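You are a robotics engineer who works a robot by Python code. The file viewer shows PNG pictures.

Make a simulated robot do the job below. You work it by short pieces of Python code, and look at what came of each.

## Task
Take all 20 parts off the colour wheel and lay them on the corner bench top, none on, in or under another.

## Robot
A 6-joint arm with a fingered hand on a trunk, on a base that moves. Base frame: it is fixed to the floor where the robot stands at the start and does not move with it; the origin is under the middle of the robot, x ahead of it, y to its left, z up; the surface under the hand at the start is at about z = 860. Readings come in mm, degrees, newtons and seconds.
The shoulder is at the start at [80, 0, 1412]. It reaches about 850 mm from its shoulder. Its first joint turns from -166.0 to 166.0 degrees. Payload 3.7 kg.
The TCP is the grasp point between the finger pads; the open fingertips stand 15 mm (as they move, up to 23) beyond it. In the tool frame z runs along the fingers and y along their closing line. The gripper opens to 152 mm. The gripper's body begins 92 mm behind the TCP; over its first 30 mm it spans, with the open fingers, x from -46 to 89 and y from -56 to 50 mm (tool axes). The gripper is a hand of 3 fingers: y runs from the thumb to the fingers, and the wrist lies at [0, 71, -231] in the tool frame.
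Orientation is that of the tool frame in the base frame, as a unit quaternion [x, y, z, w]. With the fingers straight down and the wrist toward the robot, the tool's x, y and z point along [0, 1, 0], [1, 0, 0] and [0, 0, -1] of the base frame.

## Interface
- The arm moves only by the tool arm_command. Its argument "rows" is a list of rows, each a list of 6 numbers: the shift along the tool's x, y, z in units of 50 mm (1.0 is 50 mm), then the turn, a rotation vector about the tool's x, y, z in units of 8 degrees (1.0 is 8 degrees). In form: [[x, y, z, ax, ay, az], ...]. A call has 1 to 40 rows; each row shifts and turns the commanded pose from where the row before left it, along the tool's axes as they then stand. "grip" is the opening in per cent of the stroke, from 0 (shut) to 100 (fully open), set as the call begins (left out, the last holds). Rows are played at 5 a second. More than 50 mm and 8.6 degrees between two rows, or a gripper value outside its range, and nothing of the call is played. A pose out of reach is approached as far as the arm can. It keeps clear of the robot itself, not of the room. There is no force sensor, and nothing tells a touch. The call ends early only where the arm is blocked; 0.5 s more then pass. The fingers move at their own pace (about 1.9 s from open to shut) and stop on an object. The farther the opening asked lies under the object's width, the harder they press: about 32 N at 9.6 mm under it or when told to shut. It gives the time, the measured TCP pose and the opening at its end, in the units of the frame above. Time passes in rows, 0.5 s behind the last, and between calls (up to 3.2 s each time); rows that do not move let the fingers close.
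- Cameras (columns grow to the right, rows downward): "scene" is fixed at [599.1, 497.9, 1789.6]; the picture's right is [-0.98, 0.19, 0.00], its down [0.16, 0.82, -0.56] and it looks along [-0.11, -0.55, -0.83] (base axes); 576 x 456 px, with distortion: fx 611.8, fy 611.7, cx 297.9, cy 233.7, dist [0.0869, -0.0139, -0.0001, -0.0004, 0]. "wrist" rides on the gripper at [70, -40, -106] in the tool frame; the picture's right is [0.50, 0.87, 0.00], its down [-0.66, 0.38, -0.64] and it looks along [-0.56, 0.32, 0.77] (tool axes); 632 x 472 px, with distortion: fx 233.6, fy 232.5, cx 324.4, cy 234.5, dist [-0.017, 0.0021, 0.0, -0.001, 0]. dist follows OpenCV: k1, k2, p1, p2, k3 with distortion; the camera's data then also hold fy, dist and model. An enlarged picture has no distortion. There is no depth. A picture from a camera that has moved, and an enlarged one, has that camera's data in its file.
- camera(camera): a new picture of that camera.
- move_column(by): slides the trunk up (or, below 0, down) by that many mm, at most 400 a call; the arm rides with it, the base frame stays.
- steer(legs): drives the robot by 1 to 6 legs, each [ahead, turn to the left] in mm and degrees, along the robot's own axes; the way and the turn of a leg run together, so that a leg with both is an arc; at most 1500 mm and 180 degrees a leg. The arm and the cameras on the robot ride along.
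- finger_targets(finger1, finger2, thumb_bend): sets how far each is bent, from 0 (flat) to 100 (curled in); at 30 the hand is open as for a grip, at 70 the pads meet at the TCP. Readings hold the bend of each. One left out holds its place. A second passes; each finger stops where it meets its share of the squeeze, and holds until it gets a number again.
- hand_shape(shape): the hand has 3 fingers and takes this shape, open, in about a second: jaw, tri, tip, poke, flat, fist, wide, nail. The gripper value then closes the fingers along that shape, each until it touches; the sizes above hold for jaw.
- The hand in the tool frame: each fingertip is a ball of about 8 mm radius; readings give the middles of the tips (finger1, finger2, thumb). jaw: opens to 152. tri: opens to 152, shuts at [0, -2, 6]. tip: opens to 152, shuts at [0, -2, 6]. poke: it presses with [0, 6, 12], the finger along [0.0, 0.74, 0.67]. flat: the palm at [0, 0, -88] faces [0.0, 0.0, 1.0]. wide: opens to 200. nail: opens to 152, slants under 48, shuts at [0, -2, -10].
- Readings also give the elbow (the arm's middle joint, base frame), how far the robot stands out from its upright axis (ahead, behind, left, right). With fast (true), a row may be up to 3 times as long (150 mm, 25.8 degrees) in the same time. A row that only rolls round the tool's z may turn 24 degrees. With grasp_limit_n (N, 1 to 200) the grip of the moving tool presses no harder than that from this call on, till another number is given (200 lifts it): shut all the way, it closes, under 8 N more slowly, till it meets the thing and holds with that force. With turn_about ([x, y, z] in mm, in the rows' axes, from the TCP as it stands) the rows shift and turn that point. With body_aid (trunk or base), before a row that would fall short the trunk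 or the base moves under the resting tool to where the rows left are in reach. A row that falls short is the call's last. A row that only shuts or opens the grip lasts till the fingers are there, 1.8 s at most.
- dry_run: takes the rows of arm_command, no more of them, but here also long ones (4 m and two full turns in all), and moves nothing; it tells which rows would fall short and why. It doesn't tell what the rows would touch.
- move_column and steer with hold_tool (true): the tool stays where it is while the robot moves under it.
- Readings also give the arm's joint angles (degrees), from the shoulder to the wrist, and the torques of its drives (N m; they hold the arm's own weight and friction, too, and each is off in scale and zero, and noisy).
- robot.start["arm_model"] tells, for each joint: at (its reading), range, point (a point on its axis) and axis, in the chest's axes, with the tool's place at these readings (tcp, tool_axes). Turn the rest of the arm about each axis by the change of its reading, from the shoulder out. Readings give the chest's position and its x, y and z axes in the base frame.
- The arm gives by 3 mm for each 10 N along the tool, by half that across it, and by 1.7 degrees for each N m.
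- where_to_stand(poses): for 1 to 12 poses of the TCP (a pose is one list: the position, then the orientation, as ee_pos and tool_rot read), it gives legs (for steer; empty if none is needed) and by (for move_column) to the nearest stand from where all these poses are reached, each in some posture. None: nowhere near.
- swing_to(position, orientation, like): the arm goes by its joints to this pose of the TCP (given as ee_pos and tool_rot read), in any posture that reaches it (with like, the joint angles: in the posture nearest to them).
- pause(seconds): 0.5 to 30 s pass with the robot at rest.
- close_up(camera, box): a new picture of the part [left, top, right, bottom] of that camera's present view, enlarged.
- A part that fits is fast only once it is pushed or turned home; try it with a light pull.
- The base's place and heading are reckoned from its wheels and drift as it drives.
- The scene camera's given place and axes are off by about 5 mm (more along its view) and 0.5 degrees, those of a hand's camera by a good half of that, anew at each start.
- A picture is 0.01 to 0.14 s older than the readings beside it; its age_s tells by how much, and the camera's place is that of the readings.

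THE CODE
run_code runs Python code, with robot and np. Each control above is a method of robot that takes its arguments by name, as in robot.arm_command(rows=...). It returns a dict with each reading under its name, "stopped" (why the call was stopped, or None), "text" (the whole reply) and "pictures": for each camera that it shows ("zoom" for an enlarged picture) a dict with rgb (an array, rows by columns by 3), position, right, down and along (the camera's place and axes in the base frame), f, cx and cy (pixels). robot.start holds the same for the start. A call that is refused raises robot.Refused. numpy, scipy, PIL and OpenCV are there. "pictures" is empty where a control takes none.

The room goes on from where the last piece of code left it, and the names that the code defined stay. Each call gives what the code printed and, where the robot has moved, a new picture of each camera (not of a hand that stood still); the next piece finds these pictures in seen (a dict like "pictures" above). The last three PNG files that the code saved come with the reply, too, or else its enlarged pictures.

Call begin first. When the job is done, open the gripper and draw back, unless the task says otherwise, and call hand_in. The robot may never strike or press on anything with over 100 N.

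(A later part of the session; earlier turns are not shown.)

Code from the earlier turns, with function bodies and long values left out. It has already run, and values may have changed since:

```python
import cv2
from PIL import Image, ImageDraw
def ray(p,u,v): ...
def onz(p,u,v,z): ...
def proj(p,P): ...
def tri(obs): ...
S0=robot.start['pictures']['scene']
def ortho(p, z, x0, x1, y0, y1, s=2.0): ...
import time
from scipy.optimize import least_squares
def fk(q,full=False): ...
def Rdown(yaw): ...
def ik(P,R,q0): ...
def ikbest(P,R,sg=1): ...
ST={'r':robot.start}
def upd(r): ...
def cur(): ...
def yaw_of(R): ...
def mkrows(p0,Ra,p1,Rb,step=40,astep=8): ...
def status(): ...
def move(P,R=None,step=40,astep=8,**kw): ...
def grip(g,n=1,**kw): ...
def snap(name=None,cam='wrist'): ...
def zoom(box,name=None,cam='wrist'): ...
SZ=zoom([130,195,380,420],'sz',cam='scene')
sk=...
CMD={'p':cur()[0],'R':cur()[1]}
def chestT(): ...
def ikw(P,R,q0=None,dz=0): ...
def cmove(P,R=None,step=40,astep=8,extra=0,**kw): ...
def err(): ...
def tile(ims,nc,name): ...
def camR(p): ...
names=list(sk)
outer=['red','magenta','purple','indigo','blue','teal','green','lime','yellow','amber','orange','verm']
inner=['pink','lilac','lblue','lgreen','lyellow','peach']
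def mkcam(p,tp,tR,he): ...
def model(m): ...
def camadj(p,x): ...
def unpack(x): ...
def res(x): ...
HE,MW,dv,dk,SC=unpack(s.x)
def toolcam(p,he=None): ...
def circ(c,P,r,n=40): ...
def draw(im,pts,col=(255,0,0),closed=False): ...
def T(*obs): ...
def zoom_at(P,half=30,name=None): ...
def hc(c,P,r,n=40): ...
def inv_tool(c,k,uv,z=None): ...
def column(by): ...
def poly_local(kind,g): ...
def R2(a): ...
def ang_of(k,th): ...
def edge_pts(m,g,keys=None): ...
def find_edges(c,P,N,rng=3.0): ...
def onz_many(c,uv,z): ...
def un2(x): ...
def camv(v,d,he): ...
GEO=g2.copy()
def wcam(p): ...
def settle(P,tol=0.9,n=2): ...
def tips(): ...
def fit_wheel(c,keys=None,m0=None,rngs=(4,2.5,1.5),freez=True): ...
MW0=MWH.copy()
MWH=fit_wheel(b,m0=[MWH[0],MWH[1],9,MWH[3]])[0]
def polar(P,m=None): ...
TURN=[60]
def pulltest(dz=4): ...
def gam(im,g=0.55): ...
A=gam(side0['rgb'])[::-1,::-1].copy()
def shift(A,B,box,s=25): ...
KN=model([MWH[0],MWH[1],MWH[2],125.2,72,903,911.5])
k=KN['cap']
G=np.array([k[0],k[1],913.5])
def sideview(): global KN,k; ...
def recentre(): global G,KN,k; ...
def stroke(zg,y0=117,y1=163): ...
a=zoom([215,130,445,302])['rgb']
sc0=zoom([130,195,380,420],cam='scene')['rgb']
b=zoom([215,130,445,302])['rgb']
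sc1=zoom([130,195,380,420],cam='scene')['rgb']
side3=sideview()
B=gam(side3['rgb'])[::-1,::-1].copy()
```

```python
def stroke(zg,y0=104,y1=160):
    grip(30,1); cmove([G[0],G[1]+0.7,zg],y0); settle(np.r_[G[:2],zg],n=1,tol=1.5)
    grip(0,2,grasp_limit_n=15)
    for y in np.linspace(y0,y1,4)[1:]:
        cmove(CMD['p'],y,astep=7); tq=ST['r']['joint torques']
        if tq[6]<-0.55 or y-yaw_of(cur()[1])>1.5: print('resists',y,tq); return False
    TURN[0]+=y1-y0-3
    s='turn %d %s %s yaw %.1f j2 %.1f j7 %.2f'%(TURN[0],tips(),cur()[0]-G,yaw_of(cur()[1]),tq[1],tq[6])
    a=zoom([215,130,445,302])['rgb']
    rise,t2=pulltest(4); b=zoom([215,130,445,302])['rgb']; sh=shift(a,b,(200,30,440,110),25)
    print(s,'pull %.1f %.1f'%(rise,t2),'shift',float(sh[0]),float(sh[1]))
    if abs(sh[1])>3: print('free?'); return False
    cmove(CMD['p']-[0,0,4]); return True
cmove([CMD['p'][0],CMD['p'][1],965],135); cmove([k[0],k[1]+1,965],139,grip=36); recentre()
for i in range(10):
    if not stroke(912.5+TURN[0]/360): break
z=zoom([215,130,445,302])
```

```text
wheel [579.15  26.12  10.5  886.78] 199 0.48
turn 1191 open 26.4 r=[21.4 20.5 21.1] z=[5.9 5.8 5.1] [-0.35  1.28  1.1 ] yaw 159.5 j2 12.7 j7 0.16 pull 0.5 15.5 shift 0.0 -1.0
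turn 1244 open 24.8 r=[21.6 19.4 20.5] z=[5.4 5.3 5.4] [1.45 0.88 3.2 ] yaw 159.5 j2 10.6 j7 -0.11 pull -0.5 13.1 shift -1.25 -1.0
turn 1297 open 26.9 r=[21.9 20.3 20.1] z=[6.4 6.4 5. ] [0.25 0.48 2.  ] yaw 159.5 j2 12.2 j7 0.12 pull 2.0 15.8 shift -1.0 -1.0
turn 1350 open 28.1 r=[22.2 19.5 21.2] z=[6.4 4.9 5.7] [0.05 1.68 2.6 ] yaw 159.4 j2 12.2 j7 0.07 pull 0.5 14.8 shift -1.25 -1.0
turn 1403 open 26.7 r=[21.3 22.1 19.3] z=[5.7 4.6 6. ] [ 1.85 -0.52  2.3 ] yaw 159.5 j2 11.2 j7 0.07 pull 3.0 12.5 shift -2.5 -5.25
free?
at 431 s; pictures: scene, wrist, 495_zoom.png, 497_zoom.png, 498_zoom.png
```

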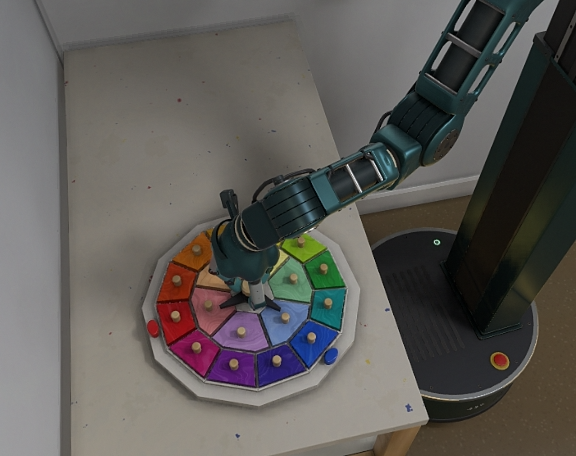

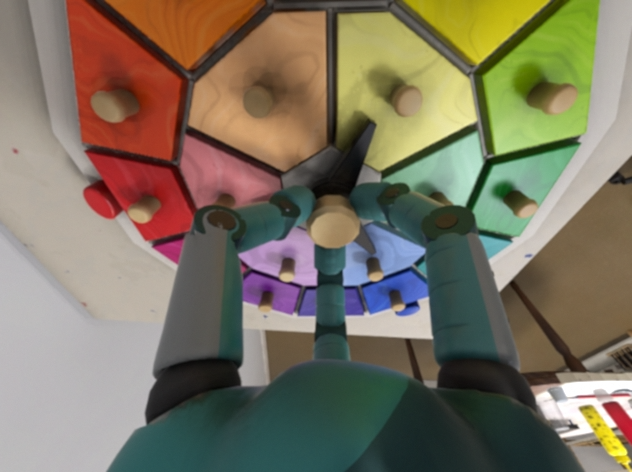

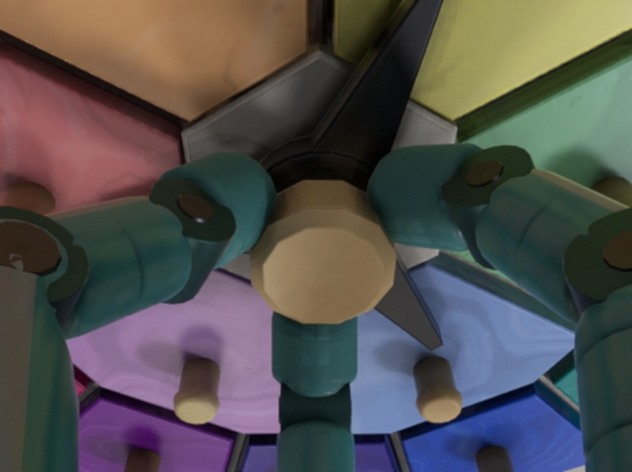

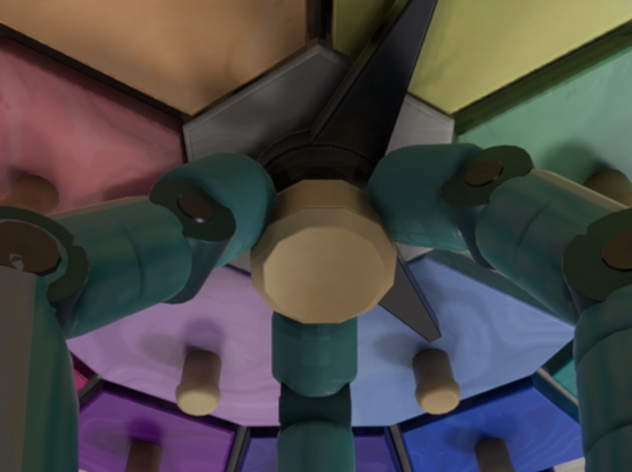

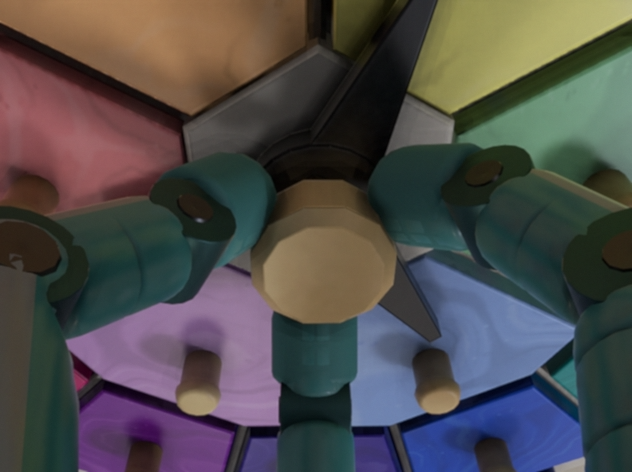

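```python
for i in range(3):
    cmove(CMD['p']+[0,0,3],step=2); print(i,tips(),cur()[0]-G, ST['r']['joint torques'])
    if ST['r']['joint torques'][1]>16: raise SystemExit
cmove(CMD['p']+[0,0,35],step=6); print(tips(),cur()[0]-G, ST['r']['joint torques'])
a=zoom([215,110,445,282]); b=zoom([205,215,305,315],cam='scene')
```

```text
0 open 26.5 r=[21.3 22.1 19.3] z=[5.7 4.6 6. ] [1.45 0.98 8.1 ] [-0.63, 11.69, 0.22, 5.02, -0.47, 0.36, 0.0]
1 open 26.5 r=[21.3 22.1 19.3] z=[5.7 4.6 6. ] [ 1.15  0.68 12.9 ] [-0.57, 11.97, 0.61, 4.44, -0.4, 0.44, 0.1]
2 open 26.0 r=[21.3 22.1 19.3] z=[5.7 4.6 6. ] [ 1.15  0.48 14.  ] [-0.59, 11.3, 0.74, 5.27, -0.34, 0.42, 0.06]
open 25.7 r=[21.3 22.1 19.3] z=[5.7 4.6 6. ] [ 0.75 -0.62 50.8 ] [-0.52, 11.73, 0.69, 4.12, -0.42, 0.54, 0.03]
at 435 s; pictures: scene, wrist, 504_zoom.png, 505_zoom.png
```

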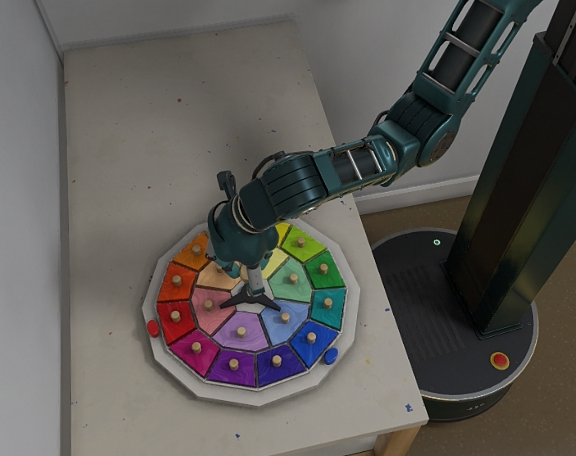

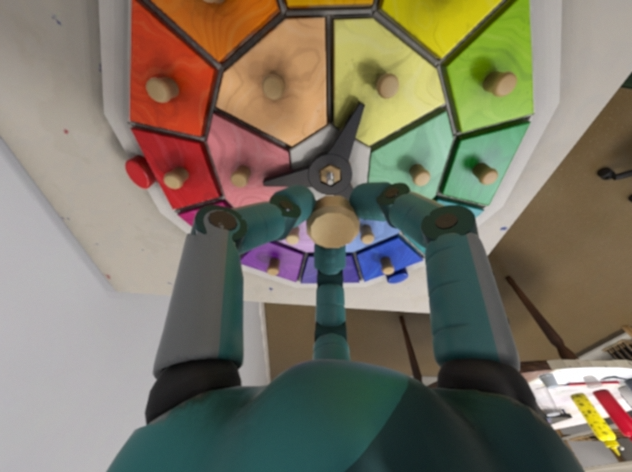

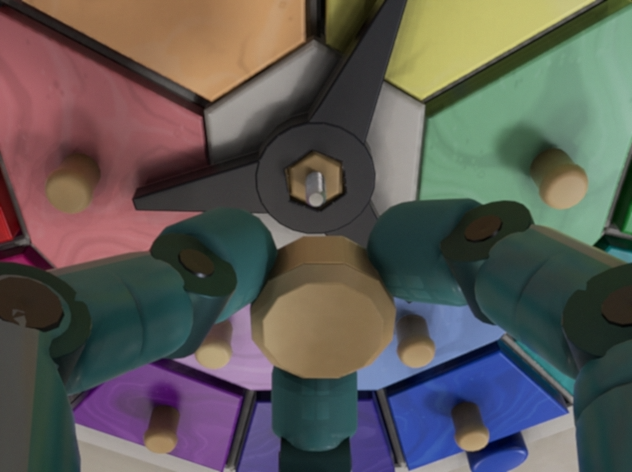

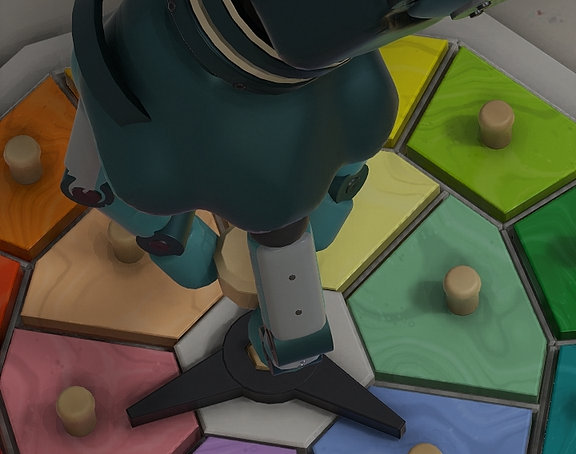

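```python
# refit the scene camera to the present robot frame
K0=model([MW0[0],MW0[1],MW0[2],125.2,72,902.5,911])
Pk=[K0[n] for n in names]; 
sp=[([360.43,76.5,860],(386.5,309.3)),]
def f(x):
    c=camadj(SZ,x); r=(proj(c,Pk)-np.array([sk[n] for n in names])).ravel()/0.7
    return np.r_[r,x[:3]/25,x[3:5]/0.5,x[5]/3]
s=least_squares(f,SC); SC=s.x; print(SC,np.sqrt(np.mean(s.fun**2)))
SCc=camadj(S0,SC)
print(proj(SCc,[[360.43,76.5,860],[453.8,-128.09,860],[693.43,-130.37,860]]))
BC=[onz(SCc,u,v,860)[:2] for u,v in [(428,421),(355,200),(297,19),(63,50),(70,455)]]; print(BC)
from scipy.spatial import ConvexHull
SH=np.array([143.,-186])
def azim(P): return np.degrees(np.arctan2(P[1]-SH[1],P[0]-SH[0]))
def shape(n):
    if n in outer: return poly_local('o',GEO)+[[-1,-1],[1,-1],[1,1],[-1,1]]-np.array([125.2,0])
    if n in inner: return (poly_local('i',GEO)-[72,0])*1.02
    if n=='cap': return np.array([17*R2(a)[:,0] for a in range(0,360,45)])
    return np.array([58*R2(a+d)[:,0] for a in (0,120,240) for d in (-25,0,25)])*np.array([[.6],[1],[.6]]*3)
parts=['cap','ptr']+outer+inner
def pick_pos(n): return KN['cap' if n=='ptr' else n][:2]
def pick_ang(n): return 19.5 if n in('ptr','cap') else ang_of(n,MWH[2])
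DIRS=np.array([R2(a)[:,0] for a in np.arange(0,360,5)])
def placed(n,x): return shape(n)@R2(pick_ang(n)+azim(x[:2])-azim(pick_pos(n))+x[2]).T+x[:2]
def gaps(X):
    Ps=[placed(n,x) for n,x in zip(parts,X)]; hi=np.array([(p@DIRS.T).max(0) for p in Ps]); lo=np.array([(p@DIRS.T).min(0) for p in Ps])
    g=(lo[None]-hi[:,None]).max(2); iu=np.triu_indices(len(parts),1)
    e=[]
    for p,x in zip(Ps,X):
        xe=BC[0][0]+(p[:,1]-BC[0][1])*(BC[2][0]-BC[0][0])/(BC[2][1]-BC[0][1])
        r=np.linalg.norm(x[:2]-SH)
        e.append([(p[:,0]-xe).min()-25,np.linalg.norm(p-MWH[:2],axis=1).min()-183-22,x[1]+575,580-r,r-300,20-abs(x[2])])
    return g[iu],np.array(e)
def lay(x):
    g,e=gaps(x.reshape(-1,3)); return np.r_[np.maximum(0,34-g),3*np.minimum(0,e).ravel(),0.05*x[2::3]]
rs=np.random.RandomState(0); best=None; t0=time.time()
while time.time()-t0<40:
    X=[]
    while len(X)<20:
        p=rs.uniform([410,-575],[730,-130])
        if 300<np.linalg.norm(p-SH)<580 and np.linalg.norm(p-MWH[:2])>235 and all(np.linalg.norm(p-q[:2])>45 for q in X): X.append(np.r_[p,0])
    s=least_squares(lay,np.ravel(X),max_nfev=40); g,e=gaps(s.x.reshape(-1,3)); print(round(g.min(),1),round(e.min(),1),end='; ')
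    if best is None or s.cost<best.cost: best=s
LX=dict(zip(parts,best.x.reshape(-1,3)))
im=ortho(SCc,860,300,950,-750,300,1.0).copy()
for n in parts:
    p=placed(n,LX[n]); draw(im,np.c_[950-p[:,0],p[:,1]+750],(255,0,0),True); cv2.putText(im,n,(int(950-LX[n][0]-22),int(LX[n][1]+754)),0,0.4,(255,255,255))
Image.fromarray(im).save('t.png')
```

```text
[-16.47  16.99 -14.64  -0.32   0.02   1.55] 0.5842231527569054
[[386.52 308.71]
 [309.6  217.69]
 [178.26 234.57]]
[array([346.12, 266.11]), array([ 362.73, -154.1 ]), array([ 382.7 , -695.03]), array([ 912.58, -667.45]), array([864.37, 225.67])]
0.2 -4.4; -3.1 -5.8; 11.6 -3.0; -1.0 -3.8; 4.0 -3.7; -1.5 -6.5; -17.7 -6.1; -3.7 -4.4; 2.8 -4.3; -9.5 -5.7;
at 435 s; pictures: t.png
```

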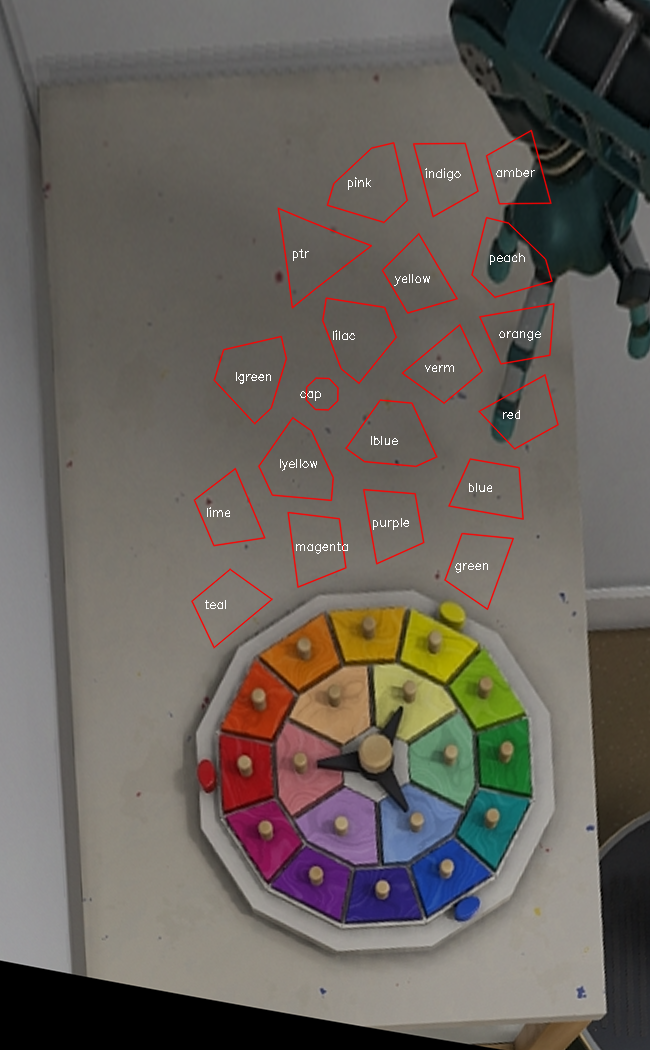

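```python
def gaps(X):
    Ps=[placed(n,x) for n,x in zip(parts,X)]; pr=[p@DIRS.T for p in Ps]; hi=np.array([p.max(0) for p in pr]); lo=np.array([p.min(0) for p in pr])
    g=(lo[None]-hi[:,None]).max(2); iu=np.triu_indices(len(parts),1)
    e=[]
    for p,x in zip(Ps,X):
        xe=BC[0][0]+(p[:,1]-BC[0][1])*(BC[2][0]-BC[0][0])/(BC[2][1]-BC[0][1])
        r=np.linalg.norm(x[:2]-SH)
        e.append([(p[:,0]-xe).min()-27,np.linalg.norm(p-MWH[:2],axis=1).min()-183-25,x[1]+585,615-r,r-300,20-abs(x[2])])
    return g[iu],np.array(e)
def lay(x):
    g,e=gaps(x.reshape(-1,3)); return np.r_[np.maximum(0,30-g),3*np.minimum(0,e).ravel(),0.1*x[2::3]]
best=least_squares(lay,best.x,max_nfev=60); t0=time.time()
while time.time()-t0<45:
    X=best.x.reshape(-1,3).copy(); i,j=rs.choice(20,2,replace=False); X[[i,j],:2]=X[[j,i],:2]
    s=least_squares(lay,X.ravel(),max_nfev=12)
    if s.cost<best.cost: best=s
g,e=gaps(best.x.reshape(-1,3)); print(g.min(),e.min(0))
LX=dict(zip(parts,best.x.reshape(-1,3)))
for n in parts: print(n,LX[n],round(np.linalg.norm(LX[n][:2]-SH)))
im=ortho(SCc,860,300,950,-750,300,1.0).copy()
for n in parts:
    p=placed(n,LX[n]); draw(im,np.c_[950-p[:,0],p[:,1]+750],(255,0,0),True); cv2.putText(im,n,(int(950-LX[n][0]-22),int(LX[n][1]+754)),0,0.4,(255,255,255))
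Image.fromarray(im).save('t.png')
```

```text
27.848706904181483 [-0.23 -0.21 -0.08 -0.25 -0.03 -0.24]
cap [ 655.55 -354.71   -1.44] 540
ptr [ 666.01 -509.86  -20.24] 615
red [ 442.88 -178.74  -18.87] 300
magenta [ 756.96 -225.82  -17.59] 615
purple [ 592.45 -222.38  -16.79] 451
indigo [ 524.09 -585.03  -15.45] 552
blue [ 540.27 -483.19   -7.11] 496
teal [ 430.7  -317.15  -10.23] 316
green [ 444.42 -491.38   -9.53] 429
lime [ 670.9 -201.5    1.4] 528
yellow [ 697.35 -293.98   -6.52] 565
amber [ 438.15 -585.    -20.05] 496
orange [ 433.94 -405.8    16.31] 365
verm [ 520.24 -380.27    8.95] 424
pink [ 610.99 -585.08   -6.57] 615
lilac [ 613.81 -419.66   17.08] 526
lblue [ 583.85 -307.72   18.91] 457
lgreen [ 504.61 -238.19  -18.46] 365
lyellow [ 756.04 -135.81   20.11] 615
peach [ 716.28 -408.93  -13.74] 615
at 435 s; pictures: t.png
```

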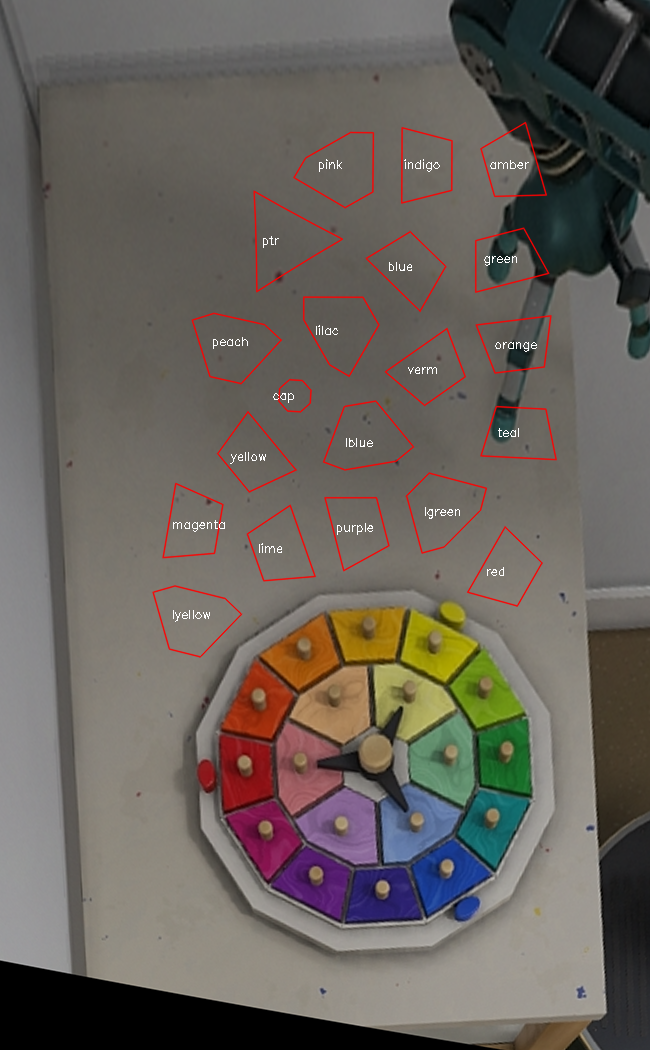

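```python
def feas(P,yaw,cz):
    c,_=chestT(); q,e=ikw(P,Rdown(yaw),dz=cz-c[2])
    return e<0.3 and q[3]>24 and q[3]<140 and q[5]>-112.5 and abs(q[6])<168
def chest_options(poses): return [cz for cz in range(1250,1451,10) if all(feas(P,y,cz) for P,y in poses)]
def set_chest(cz):
    by=cz-chestT()[0][2]
    if abs(by)>5:
        r=upd(robot.move_column(by=float(by),hold_tool=True))
        if r.get('stopped'): raise RuntimeError(r['text'])
def path_ok(P0,y0,P1,y1,cz,n=5): return all(feas(np.array(P0)+t*(np.array(P1)-P0),y0+t*(y1-y0),cz) for t in np.linspace(0,1,n))
x=LX['cap']; yw=azim(x)+140
print(chest_options([([x[0],x[1],876],yw),([x[0],x[1],960],yw),(CMD['p'],160)]))
print(err()); set_chest(1330); print(err(),ST['r']['chest position'],path_ok(CMD['p'],160,[x[0],x[1],960],yw,1330))
cmove([x[0],x[1],960],yw,step=30); cmove([x[0],x[1],890],step=20); cmove([x[0],x[1],882],step=4,extra=1); print(err(),tips(),ST['r']['joint torques'])
a=zoom([215,130,445,302]); u,v=proj(SCc,[x[0],x[1],880])[0]; b=zoom([u-45,v-40,u+45,v+32],cam='scene')
```

```text
[1250, 1260, 1270, 1280, 1290, 1300, 1310, 1320, 1330, 1340, 1350, 1360, 1370, 1380, 1390, 1400, 1410, 1420, 1430, 1440, 1450]
(array([ 1.6, -1.4,  2.4]), array([-0.19, -0.13, -0.62]))
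(array([ 1.4, -1.8,  2.4]), array([-0.19, -0.13, -0.62])) [65.2, -196.1, 1333.6] True
(array([-1.7, -1.5,  4.8]), array([-0.36,  0.02, -0.57])) open 24.9 r=[21.3 22.  19.3] z=[5.7 5.2 6. ] [-0.75, 14.07, 1.36, 4.53, -0.36, 0.41, 0.05]
at 442 s; pictures: scene, wrist, 511_zoom.png, 512_zoom.png
```

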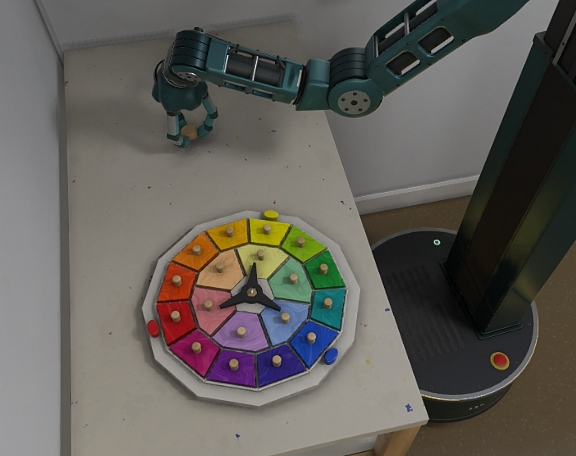

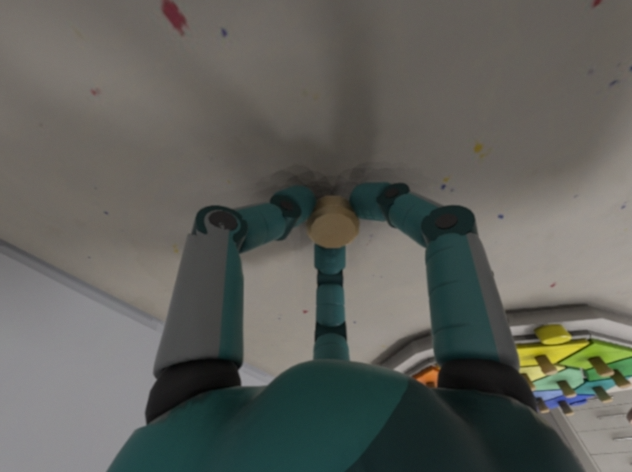

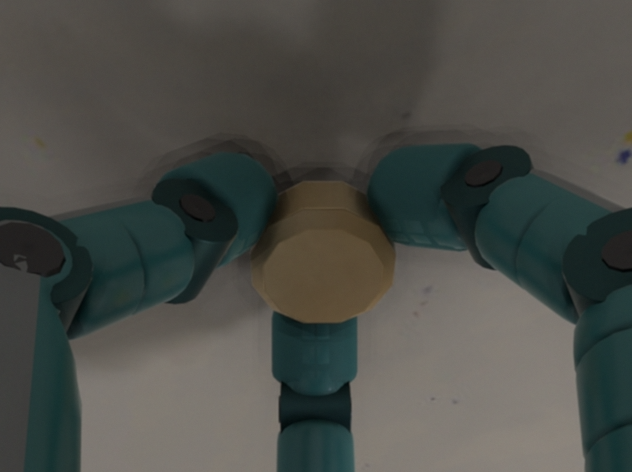

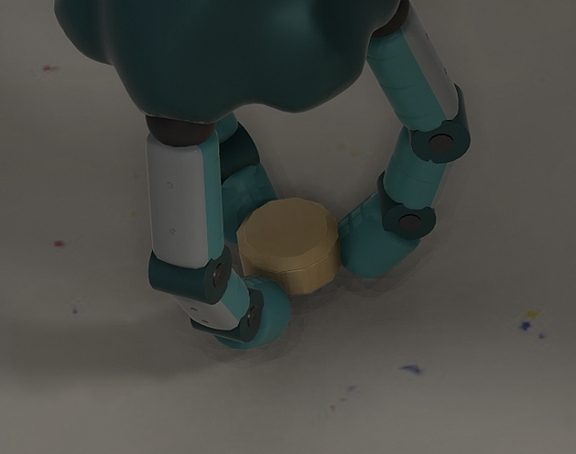

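```python
for i in range(8):
    cmove(CMD['p']-[0,0,2]); r=ST['r']; print(CMD['p'][2],cur()[0],tips(),r['joint torques'])
    if r['joint torques'][1]<12.0: break
b=zoom([u-45,v-40,u+45,v+32],cam='scene')
```

```text
880.0 [ 654.2 -356.   882.3] open 24.8 r=[21.3 22.  19.3] z=[5.7 5.2 6. ] [-0.32, 13.56, 0.33, 4.7, -0.35, 0.45, 0.05]
878.0 [ 653.9 -357.   881.1] open 26.3 r=[21.3 22.2 19.3] z=[5.7 5.7 6. ] [-0.38, 13.87, 0.74, 4.77, -0.32, 0.4, 0.04]
876.0 [ 652.4 -355.5  877.7] open 25.7 r=[21.3 22.2 19.3] z=[5.7 5.7 6. ] [-0.44, 14.01, 0.79, 4.86, -0.45, 0.4, 0.08]
874.0 [ 653.6 -354.7  877.1] open 25.8 r=[21.3 22.2 19.3] z=[5.7 5.7 6. ] [-0.22, 13.25, 0.82, 5.03, -0.43, 0.38, 0.08]
872.0 [ 654.3 -355.6  875.2] open 26.2 r=[21.3 22.2 19.3] z=[5.7 5.7 6. ] [-0.92, 13.66, 0.11, 4.1, -0.42, 0.41, 0.08]
870.0 [ 654.2 -355.6  874.9] open 26.7 r=[21.3 22.2 19.3] z=[5.7 5.7 6. ] [-0.62, 12.68, 1.02, 4.04, -0.21, 0.33, 0.12]
868.0 [ 654.1 -355.6  874.8] open 26.3 r=[21.3 22.2 19.3] z=[5.7 5.7 6. ] [-0.68, 10.35, 0.72, 3.36, -0.26, 0.33, 0.15]
at 447 s; pictures: scene, wrist, 521_zoom.png
```

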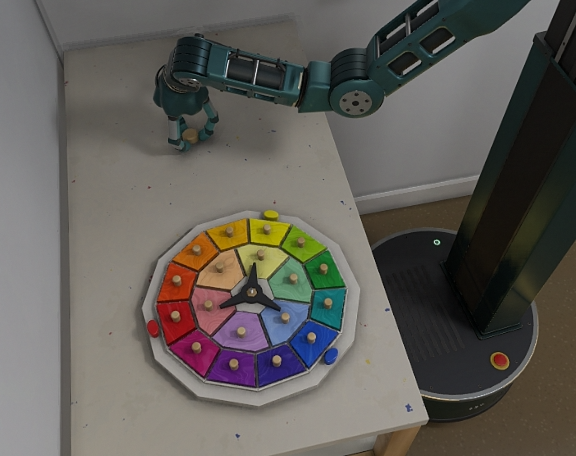

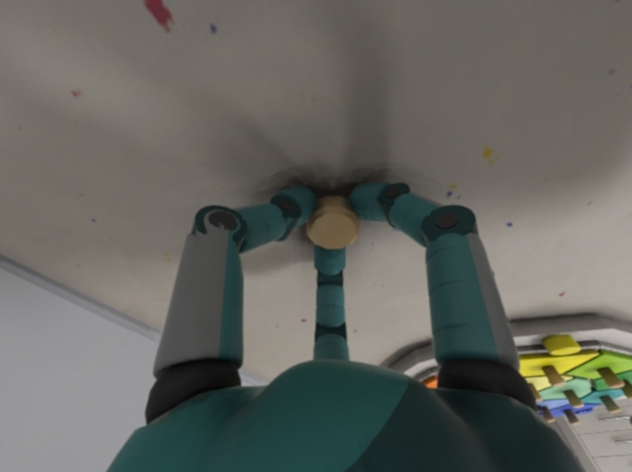

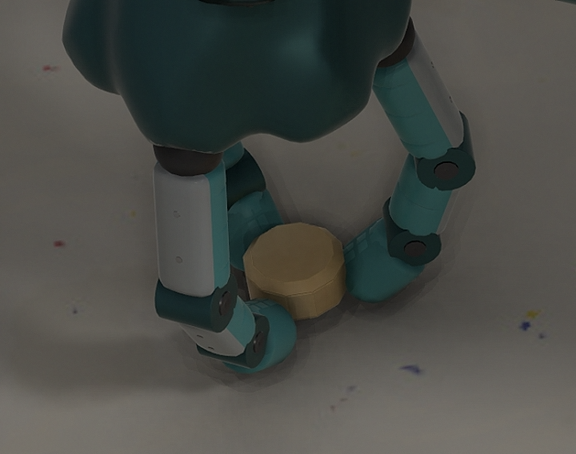

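```python
cmove(CMD['p']+[0,0,3]); grip(32,2); print(tips())
cmove(CMD['p']+[0,0,25],step=8); cmove(CMD['p']+[0,0,60])
a=zoom([u-45,v-40,u+45,v+32],cam='scene')
def resync():
    e=cur()[0]-CMD['p']; CMD['p']=CMD['p']+e; return e
print(resync())
cmove([k[0],k[1]-60,950],139,grip=36); cmove([k[0],k[1]-60,930],139,extra=1); print(err())
c2=zoom_at([k[0],k[1],892],50)
cmove([k[0],k[1],935],139,extra=1); print(err())
b=wcam(zoom([150,20,490,274])); m,n,rms=fit_wheel(b); print(m,n,rms)
c3=zoom_at([k[0],k[1],892],75)
ims=[]
for c in (c2,c3):
    im=gam(c['rgb'],0.7).copy()
    for zz,rr in ((896,17.5),(887,17.5),(906,3)): draw(im,hc(c,[m[0],m[1],zz],rr))
    ims.append(im)
tile([a['rgb'],gam(c2['rgb'],0.7)]+ims,2,'t.png')
```

```text
open 42.4 r=[20.8 19.6 24.7] z=[1.8 1.9 2.8]
[-2.55 -2.09  4.1 ]
(array([ 3. ,  0.7, -2.5]), array([-0.01, -0.26, -0.48]))
(array([ 1.9,  0.8, -0.2]), array([-0.01, -0.26, -0.48]))
[577.62  28.65  10.43 887.82] 198 0.4934322145565914
Traceback (most recent call last):
  File "code50", line 18, in <module>
    tile([a['rgb'],gam(c2['rgb'],0.7)]+ims,2,'t.png')
    ~~~~^^^^^^^^^^^^^^^^^^^^^^^^^^^^^^^^^^^^^^^^^^^^^
  File "code16", line 12, in tile
    for i,m in enumerate(ims): T[(i//nc)*h:(i//nc)*h+m.shape[0],(i%nc)*w:(i%nc)*w+m.shape[1]]=m
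                               ~^^^^^^^^^^^^^^^^^^^^^^^^^^^^^^^^^^^^^^^^^^^^^^^^^^^^^^^^^^^^^
ValueError: could not broadcast input array from shape (472,632,3) into shape (472,576,3)
at 456 s; pictures: scene, wrist, 530_zoom.png, 532_zoom.png, 533_zoom.png
```

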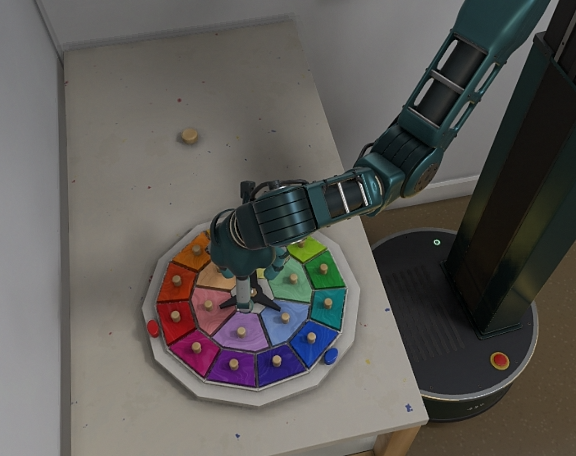

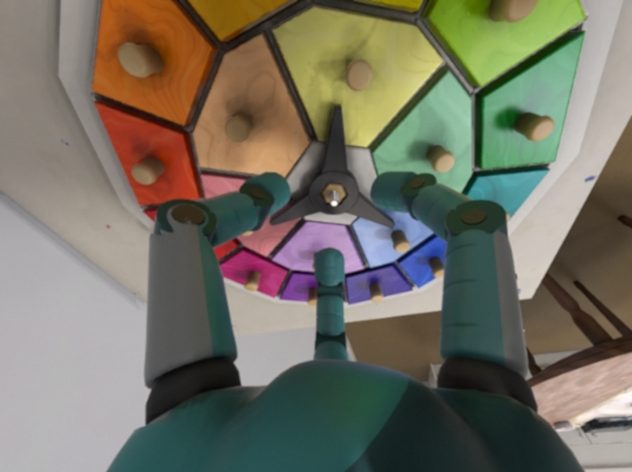

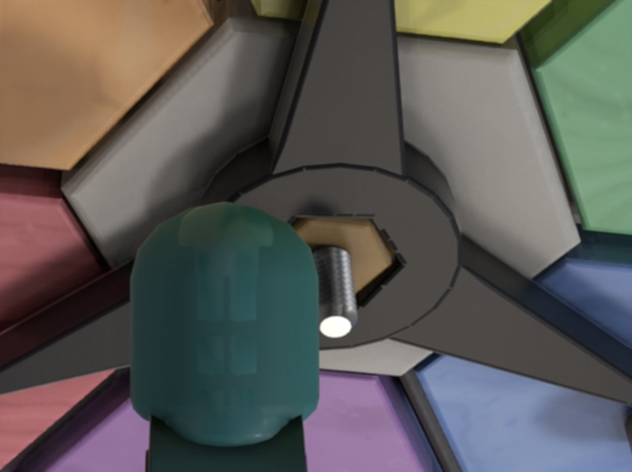

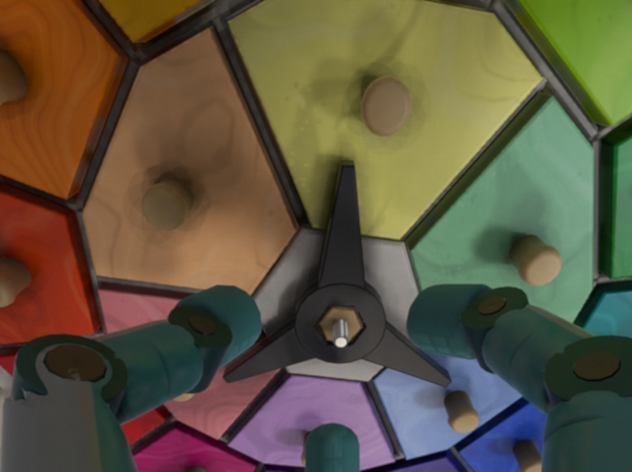

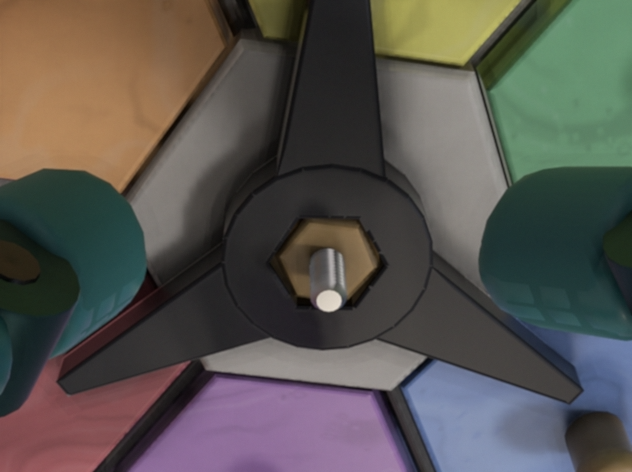

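```python
def tile(ims,nc,name):
    h=max(m.shape[0] for m in ims); w=max(m.shape[1] for m in ims); nr=(len(ims)+nc-1)//nc
    T=np.zeros((nr*h,nc*w,3),np.uint8)
    for i,m in enumerate(ims): T[(i//nc)*h:(i//nc)*h+m.shape[0],(i%nc)*w:(i%nc)*w+m.shape[1]]=m
    Image.fromarray(T).save(name)
print('stud top',tri([(c2,335,326),(c3,328,301)]))
print('arm root L top',tri([(c2,272,170),(c3,278,176)]),'R',tri([(c2,403,173),(c3,384,174)]))
print('hex plate',tri([(c2,233,19),(c3,240,37)]),tri([(c2,514,43),(c3,473,69)]))
PT_=[onz(b,u_,v_,895.5) for u_,v_ in ((348,163),(226,377),(449,382))]; print([polar(p,m) for p in PT_],np.mean(PT_,0))
tile([a['rgb'],gam(c2['rgb'],0.7)]+ims,2,'t.png')
```

```text
stud top (array([578.64,  33.3 , 901.2 ]), [0.15399727064483673, 0.15399727064482058])
arm root L top (array([583.84,  15.85, 887.69]), [0.18818602495761744, 0.18818602495773362]) R (array([566.45,  17.96, 889.67]), [0.3501525233356468, 0.3501525233357484])
hex plate (array([585.38,  -5.97, 882.25]), [0.02804417246406408, 0.028044172464081283]) (array([549.47,   7.58, 878.86]), [0.35791913864911257, 0.3579191386490521])
[(56.1, 247.5), (55.0, 6.5), (55.8, 127.6)] [577.44  28.12 895.5 ]
at 456 s; pictures: t.png
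```

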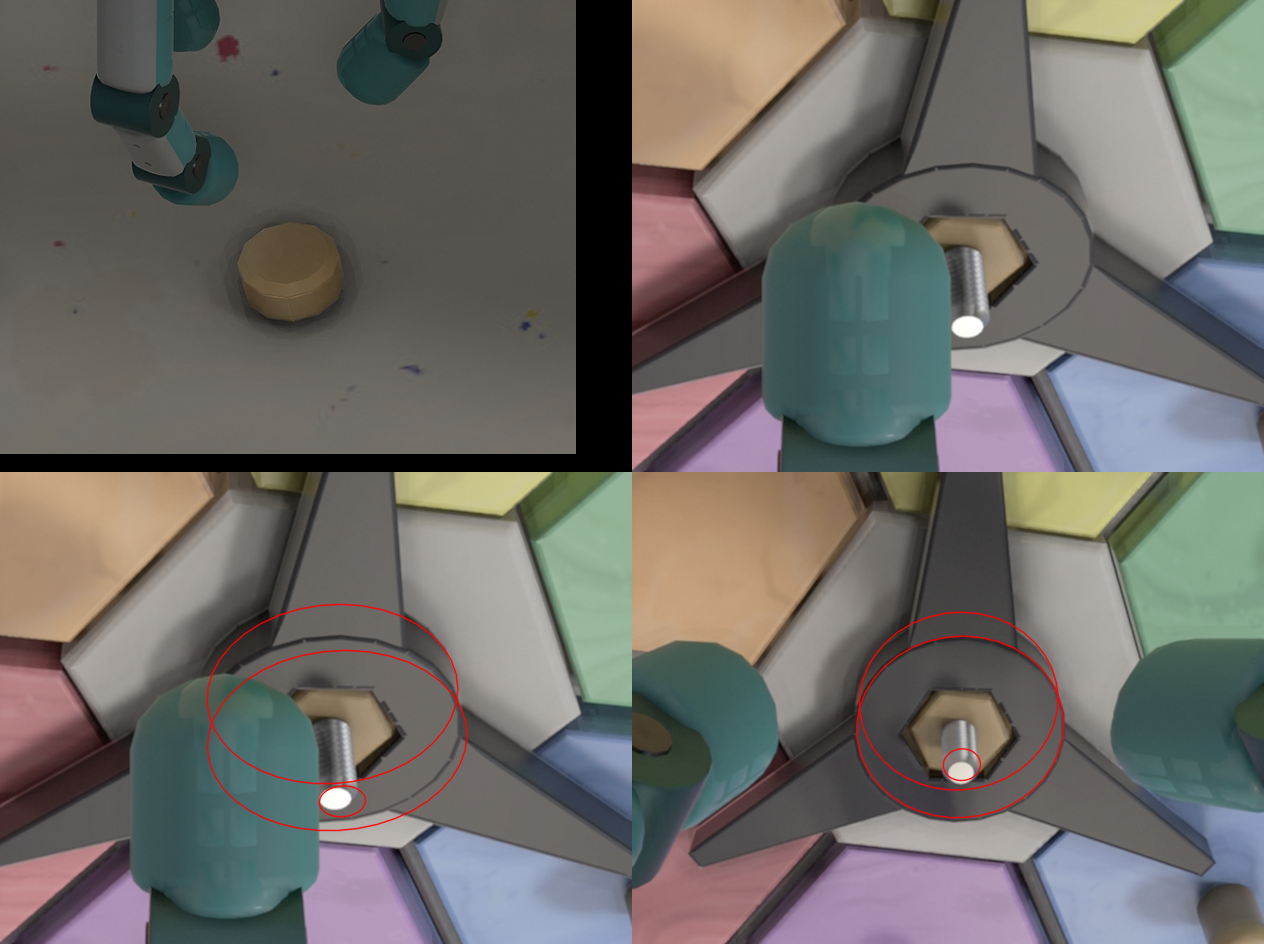

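```python
MWH[:3]=[578.0,28.0,10.45]; KN=model([MWH[0],MWH[1],MWH[2],125.2,72,903,911.5]); k=KN['cap']
G=np.array([577.8,28.2,902.8])
grip(30,1); e=cur()[0]-CMD['p']
cmove(G-e+[0,0,8],138,step=10); print(cur()[0]-G)
cmove(CMD['p']+(G-cur()[0])*[0.7,0.7,1]+[0,0,1.5],step=3); print(cur()[0]-G,ST['r']['joint torques'])
print(settle(G,tol=1.0),tips(),ST['r']['joint torques'])
ims=[zoom([215,130,445,302])['rgb']]
grip(0,3,grasp_limit_n=10); print(tips(),cur()[0]-G,ST['r']['joint torques'])
ims.append(zoom([215,130,445,302])['rgb'])
cmove(CMD['p']+[0,0,6],step=2); print(tips(),cur()[0]-G,ST['r']['joint torques'])
ims.append(zoom([215,130,445,302])['rgb']); ims.append(zoom([210,250,300,322],cam='scene')['rgb'])
tile([gam(i,0.75) for i in ims],2,'t.png')
```

```text
[ 2.5 -0.3  6.7]
[ 0.6 -1.1  3.3] [-1.34, 10.93, 0.62, 2.36, -0.09, 0.31, 0.2]
[ 1.4 -0.4  3.8] open 46.0 r=[31.7 29.4 30.6] z=[6.  5.9 6.6] [-1.66, 8.17, 0.73, 1.92, 0.53, 0.29, 0.39]
open 31.2 r=[24.6 22.4 24.8] z=[5.8 5.7 5.7] [-1.4  1.5  4.5] [-1.35, 6.97, 0.65, 1.3, 0.19, 0.16, 0.2]
open 29.8 r=[22.3 17.3 23.8] z=[5.  5.1 5.6] [-1.6  1.6  4.2] [-1.4, 10.81, 0.74, 3.43, 0.04, -0.13, 0.03]
at 462 s; pictures: scene, wrist, t.png
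```

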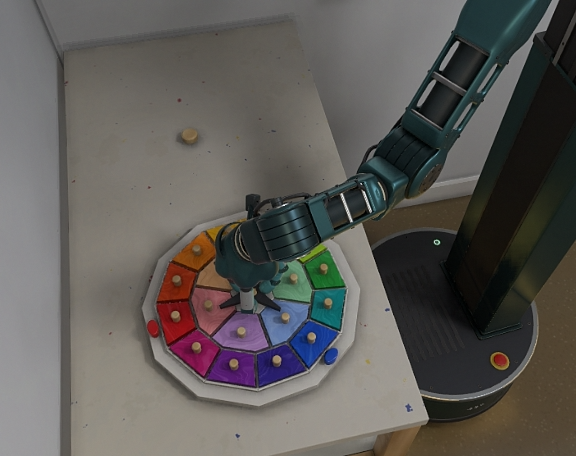

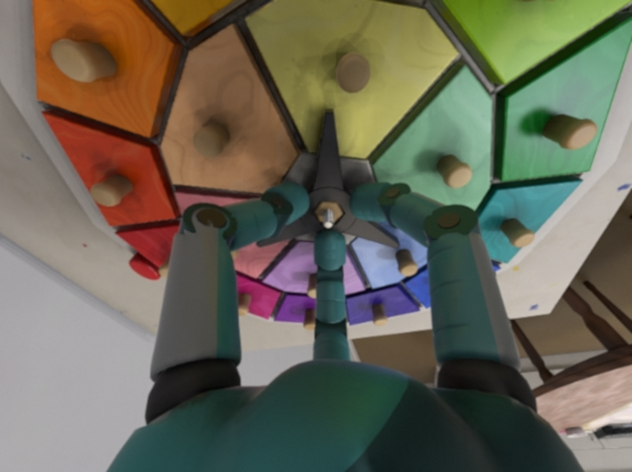

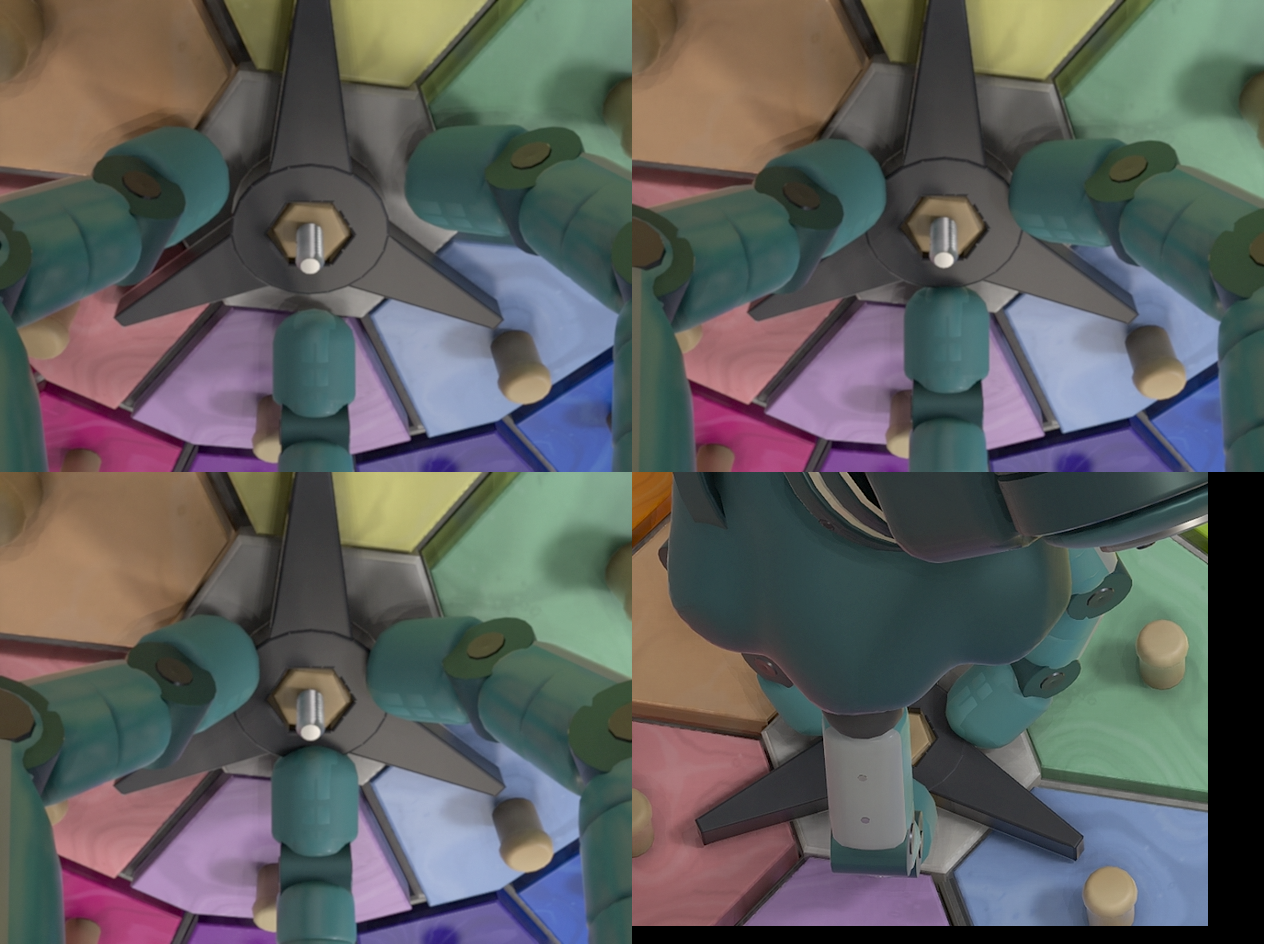

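```python
ims=[]
for i in range(2):
    cmove(CMD['p']+[0,0,4],step=2); print(tips(),cur()[0]-G,ST['r']['joint torques'])
    ims.append(zoom([215,130,445,302])['rgb']); ims.append(zoom([210,250,300,322],cam='scene')['rgb'])
tile([gam(i,0.75) for i in ims],2,'t.png')
```

```text
open 29.2 r=[19.6 17.3 23.8] z=[3.8 5.1 5.6] [-0.5  2.   5.7] [-1.77, 12.73, 0.97, 3.89, -0.32, -0.21, -0.14]
open 26.3 r=[17.9 13.1 18.9] z=[4.2 4.  3.9] [-0.3  2.2 10.6] [-0.58, 12.56, 0.57, 4.04, -0.7, 0.27, 0.01]
at 463 s; pictures: scene, wrist, t.png
```

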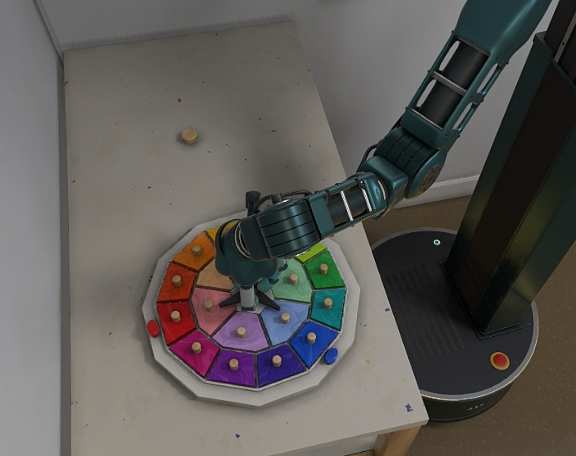

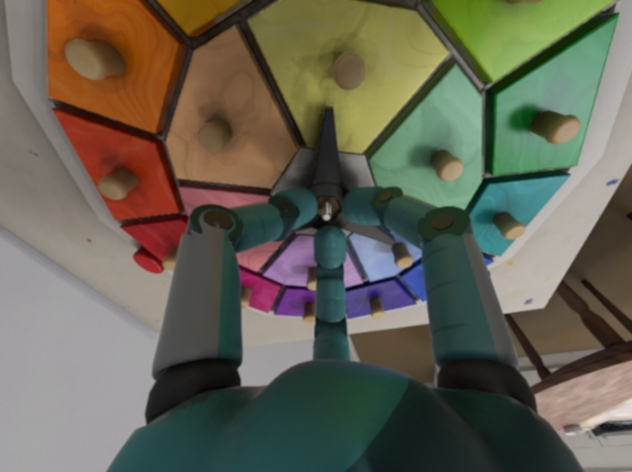

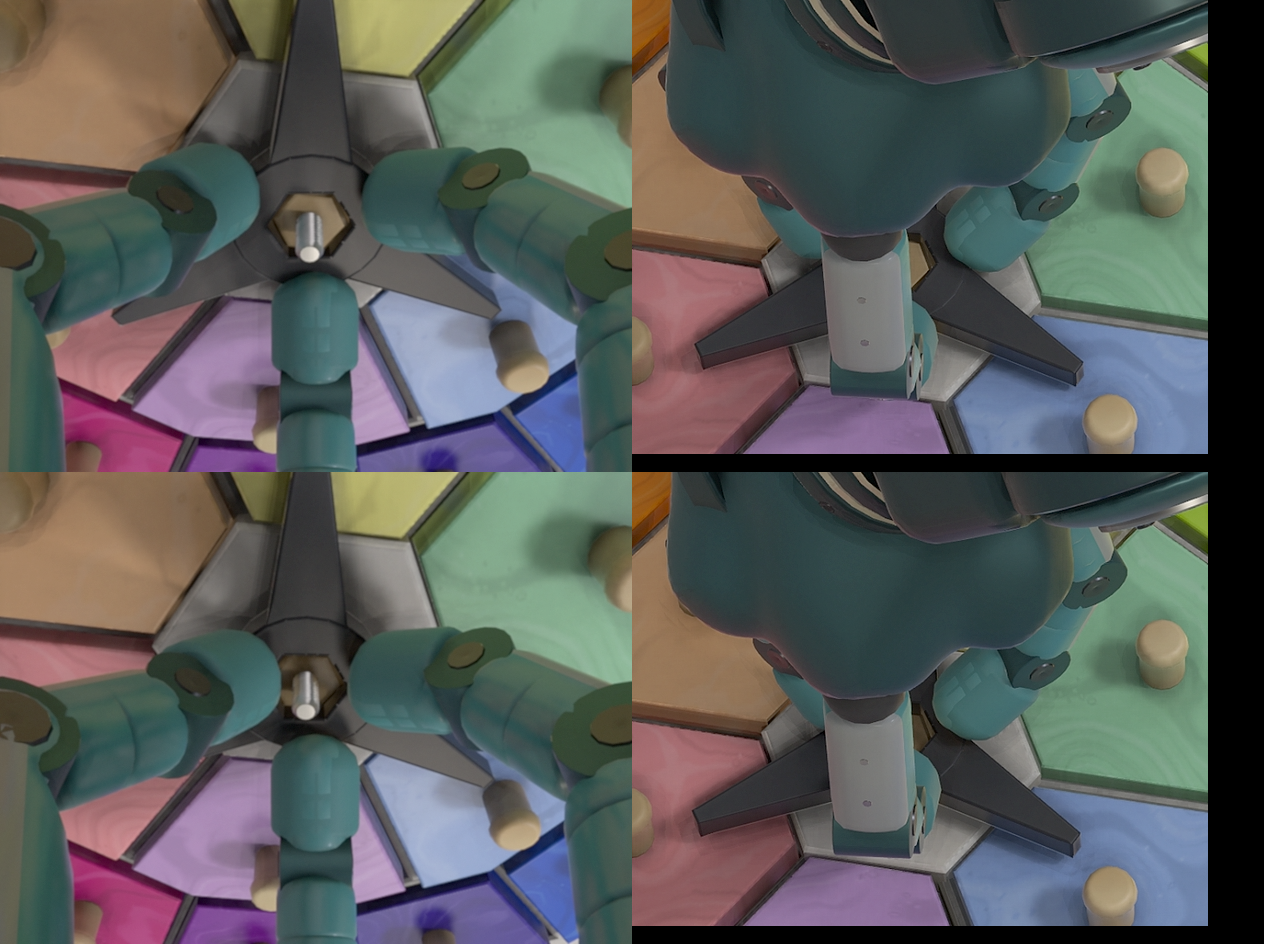

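```python
cmove(CMD['p']-[0,0,3],step=2); grip(32,3); print(tips(),ST['r']['joint torques'])
cmove(CMD['p']+[0,0,40],step=8); print(tips())
r=upd(robot.hand_shape(shape='nail')); print(r['opening'],r['fingertips'],r['bend'])
ims=[]
for g in (40,31,27,22,15):
    r=grip(g,3); print(g,r['opening'],r['bend'],r['fingertips'])
    if g in (31,22): ims+= [zoom([215,130,445,302])['rgb'],zoom([205,225,305,305],cam='scene')['rgb']]
tile([gam(i,0.75) for i in ims],2,'t.png')
```

```text
open 49.2 r=[32.2 32.1 33.4] z=[5.8 6.  5.6] [-0.39, 12.76, 0.4, 4.49, -0.48, 0.3, 0.01]
open 49.2 r=[32.2 32.1 33.4] z=[5.8 6.  5.6]
141.9 [[71.8, 42.4, 6.6], [-71.9, 42.4, 5.0], [0.7, -82.9, 6.6]] [31.0, 31.0, 32.0]
40 60.1 [56.0, 56.0, 46.0] [[32.5, 18.3, -0.4], [-33.0, 19.7, -2.0], [0.4, -38.0, -1.0]]
31 48.0 [62.0, 62.0, 49.0] [[28.1, 16.0, -9.9], [-27.4, 16.3, -9.9], [-0.4, -31.6, -9.9]]
27 40.7 [64.0, 64.0, 51.0] [[25.2, 13.8, -10.0], [-25.8, 14.4, -9.7], [0.1, -29.5, -9.6]]
22 33.3 [67.0, 67.0, 53.0] [[20.4, 12.2, -9.6], [-20.8, 12.1, -9.8], [-0.2, -25.0, -10.4]]
15 23.0 [71.0, 71.0, 56.0] [[16.0, 8.8, -11.3], [-16.0, 10.2, -11.5], [-0.3, -19.3, -10.3]]
at 475 s; pictures: scene, wrist, t.png
```

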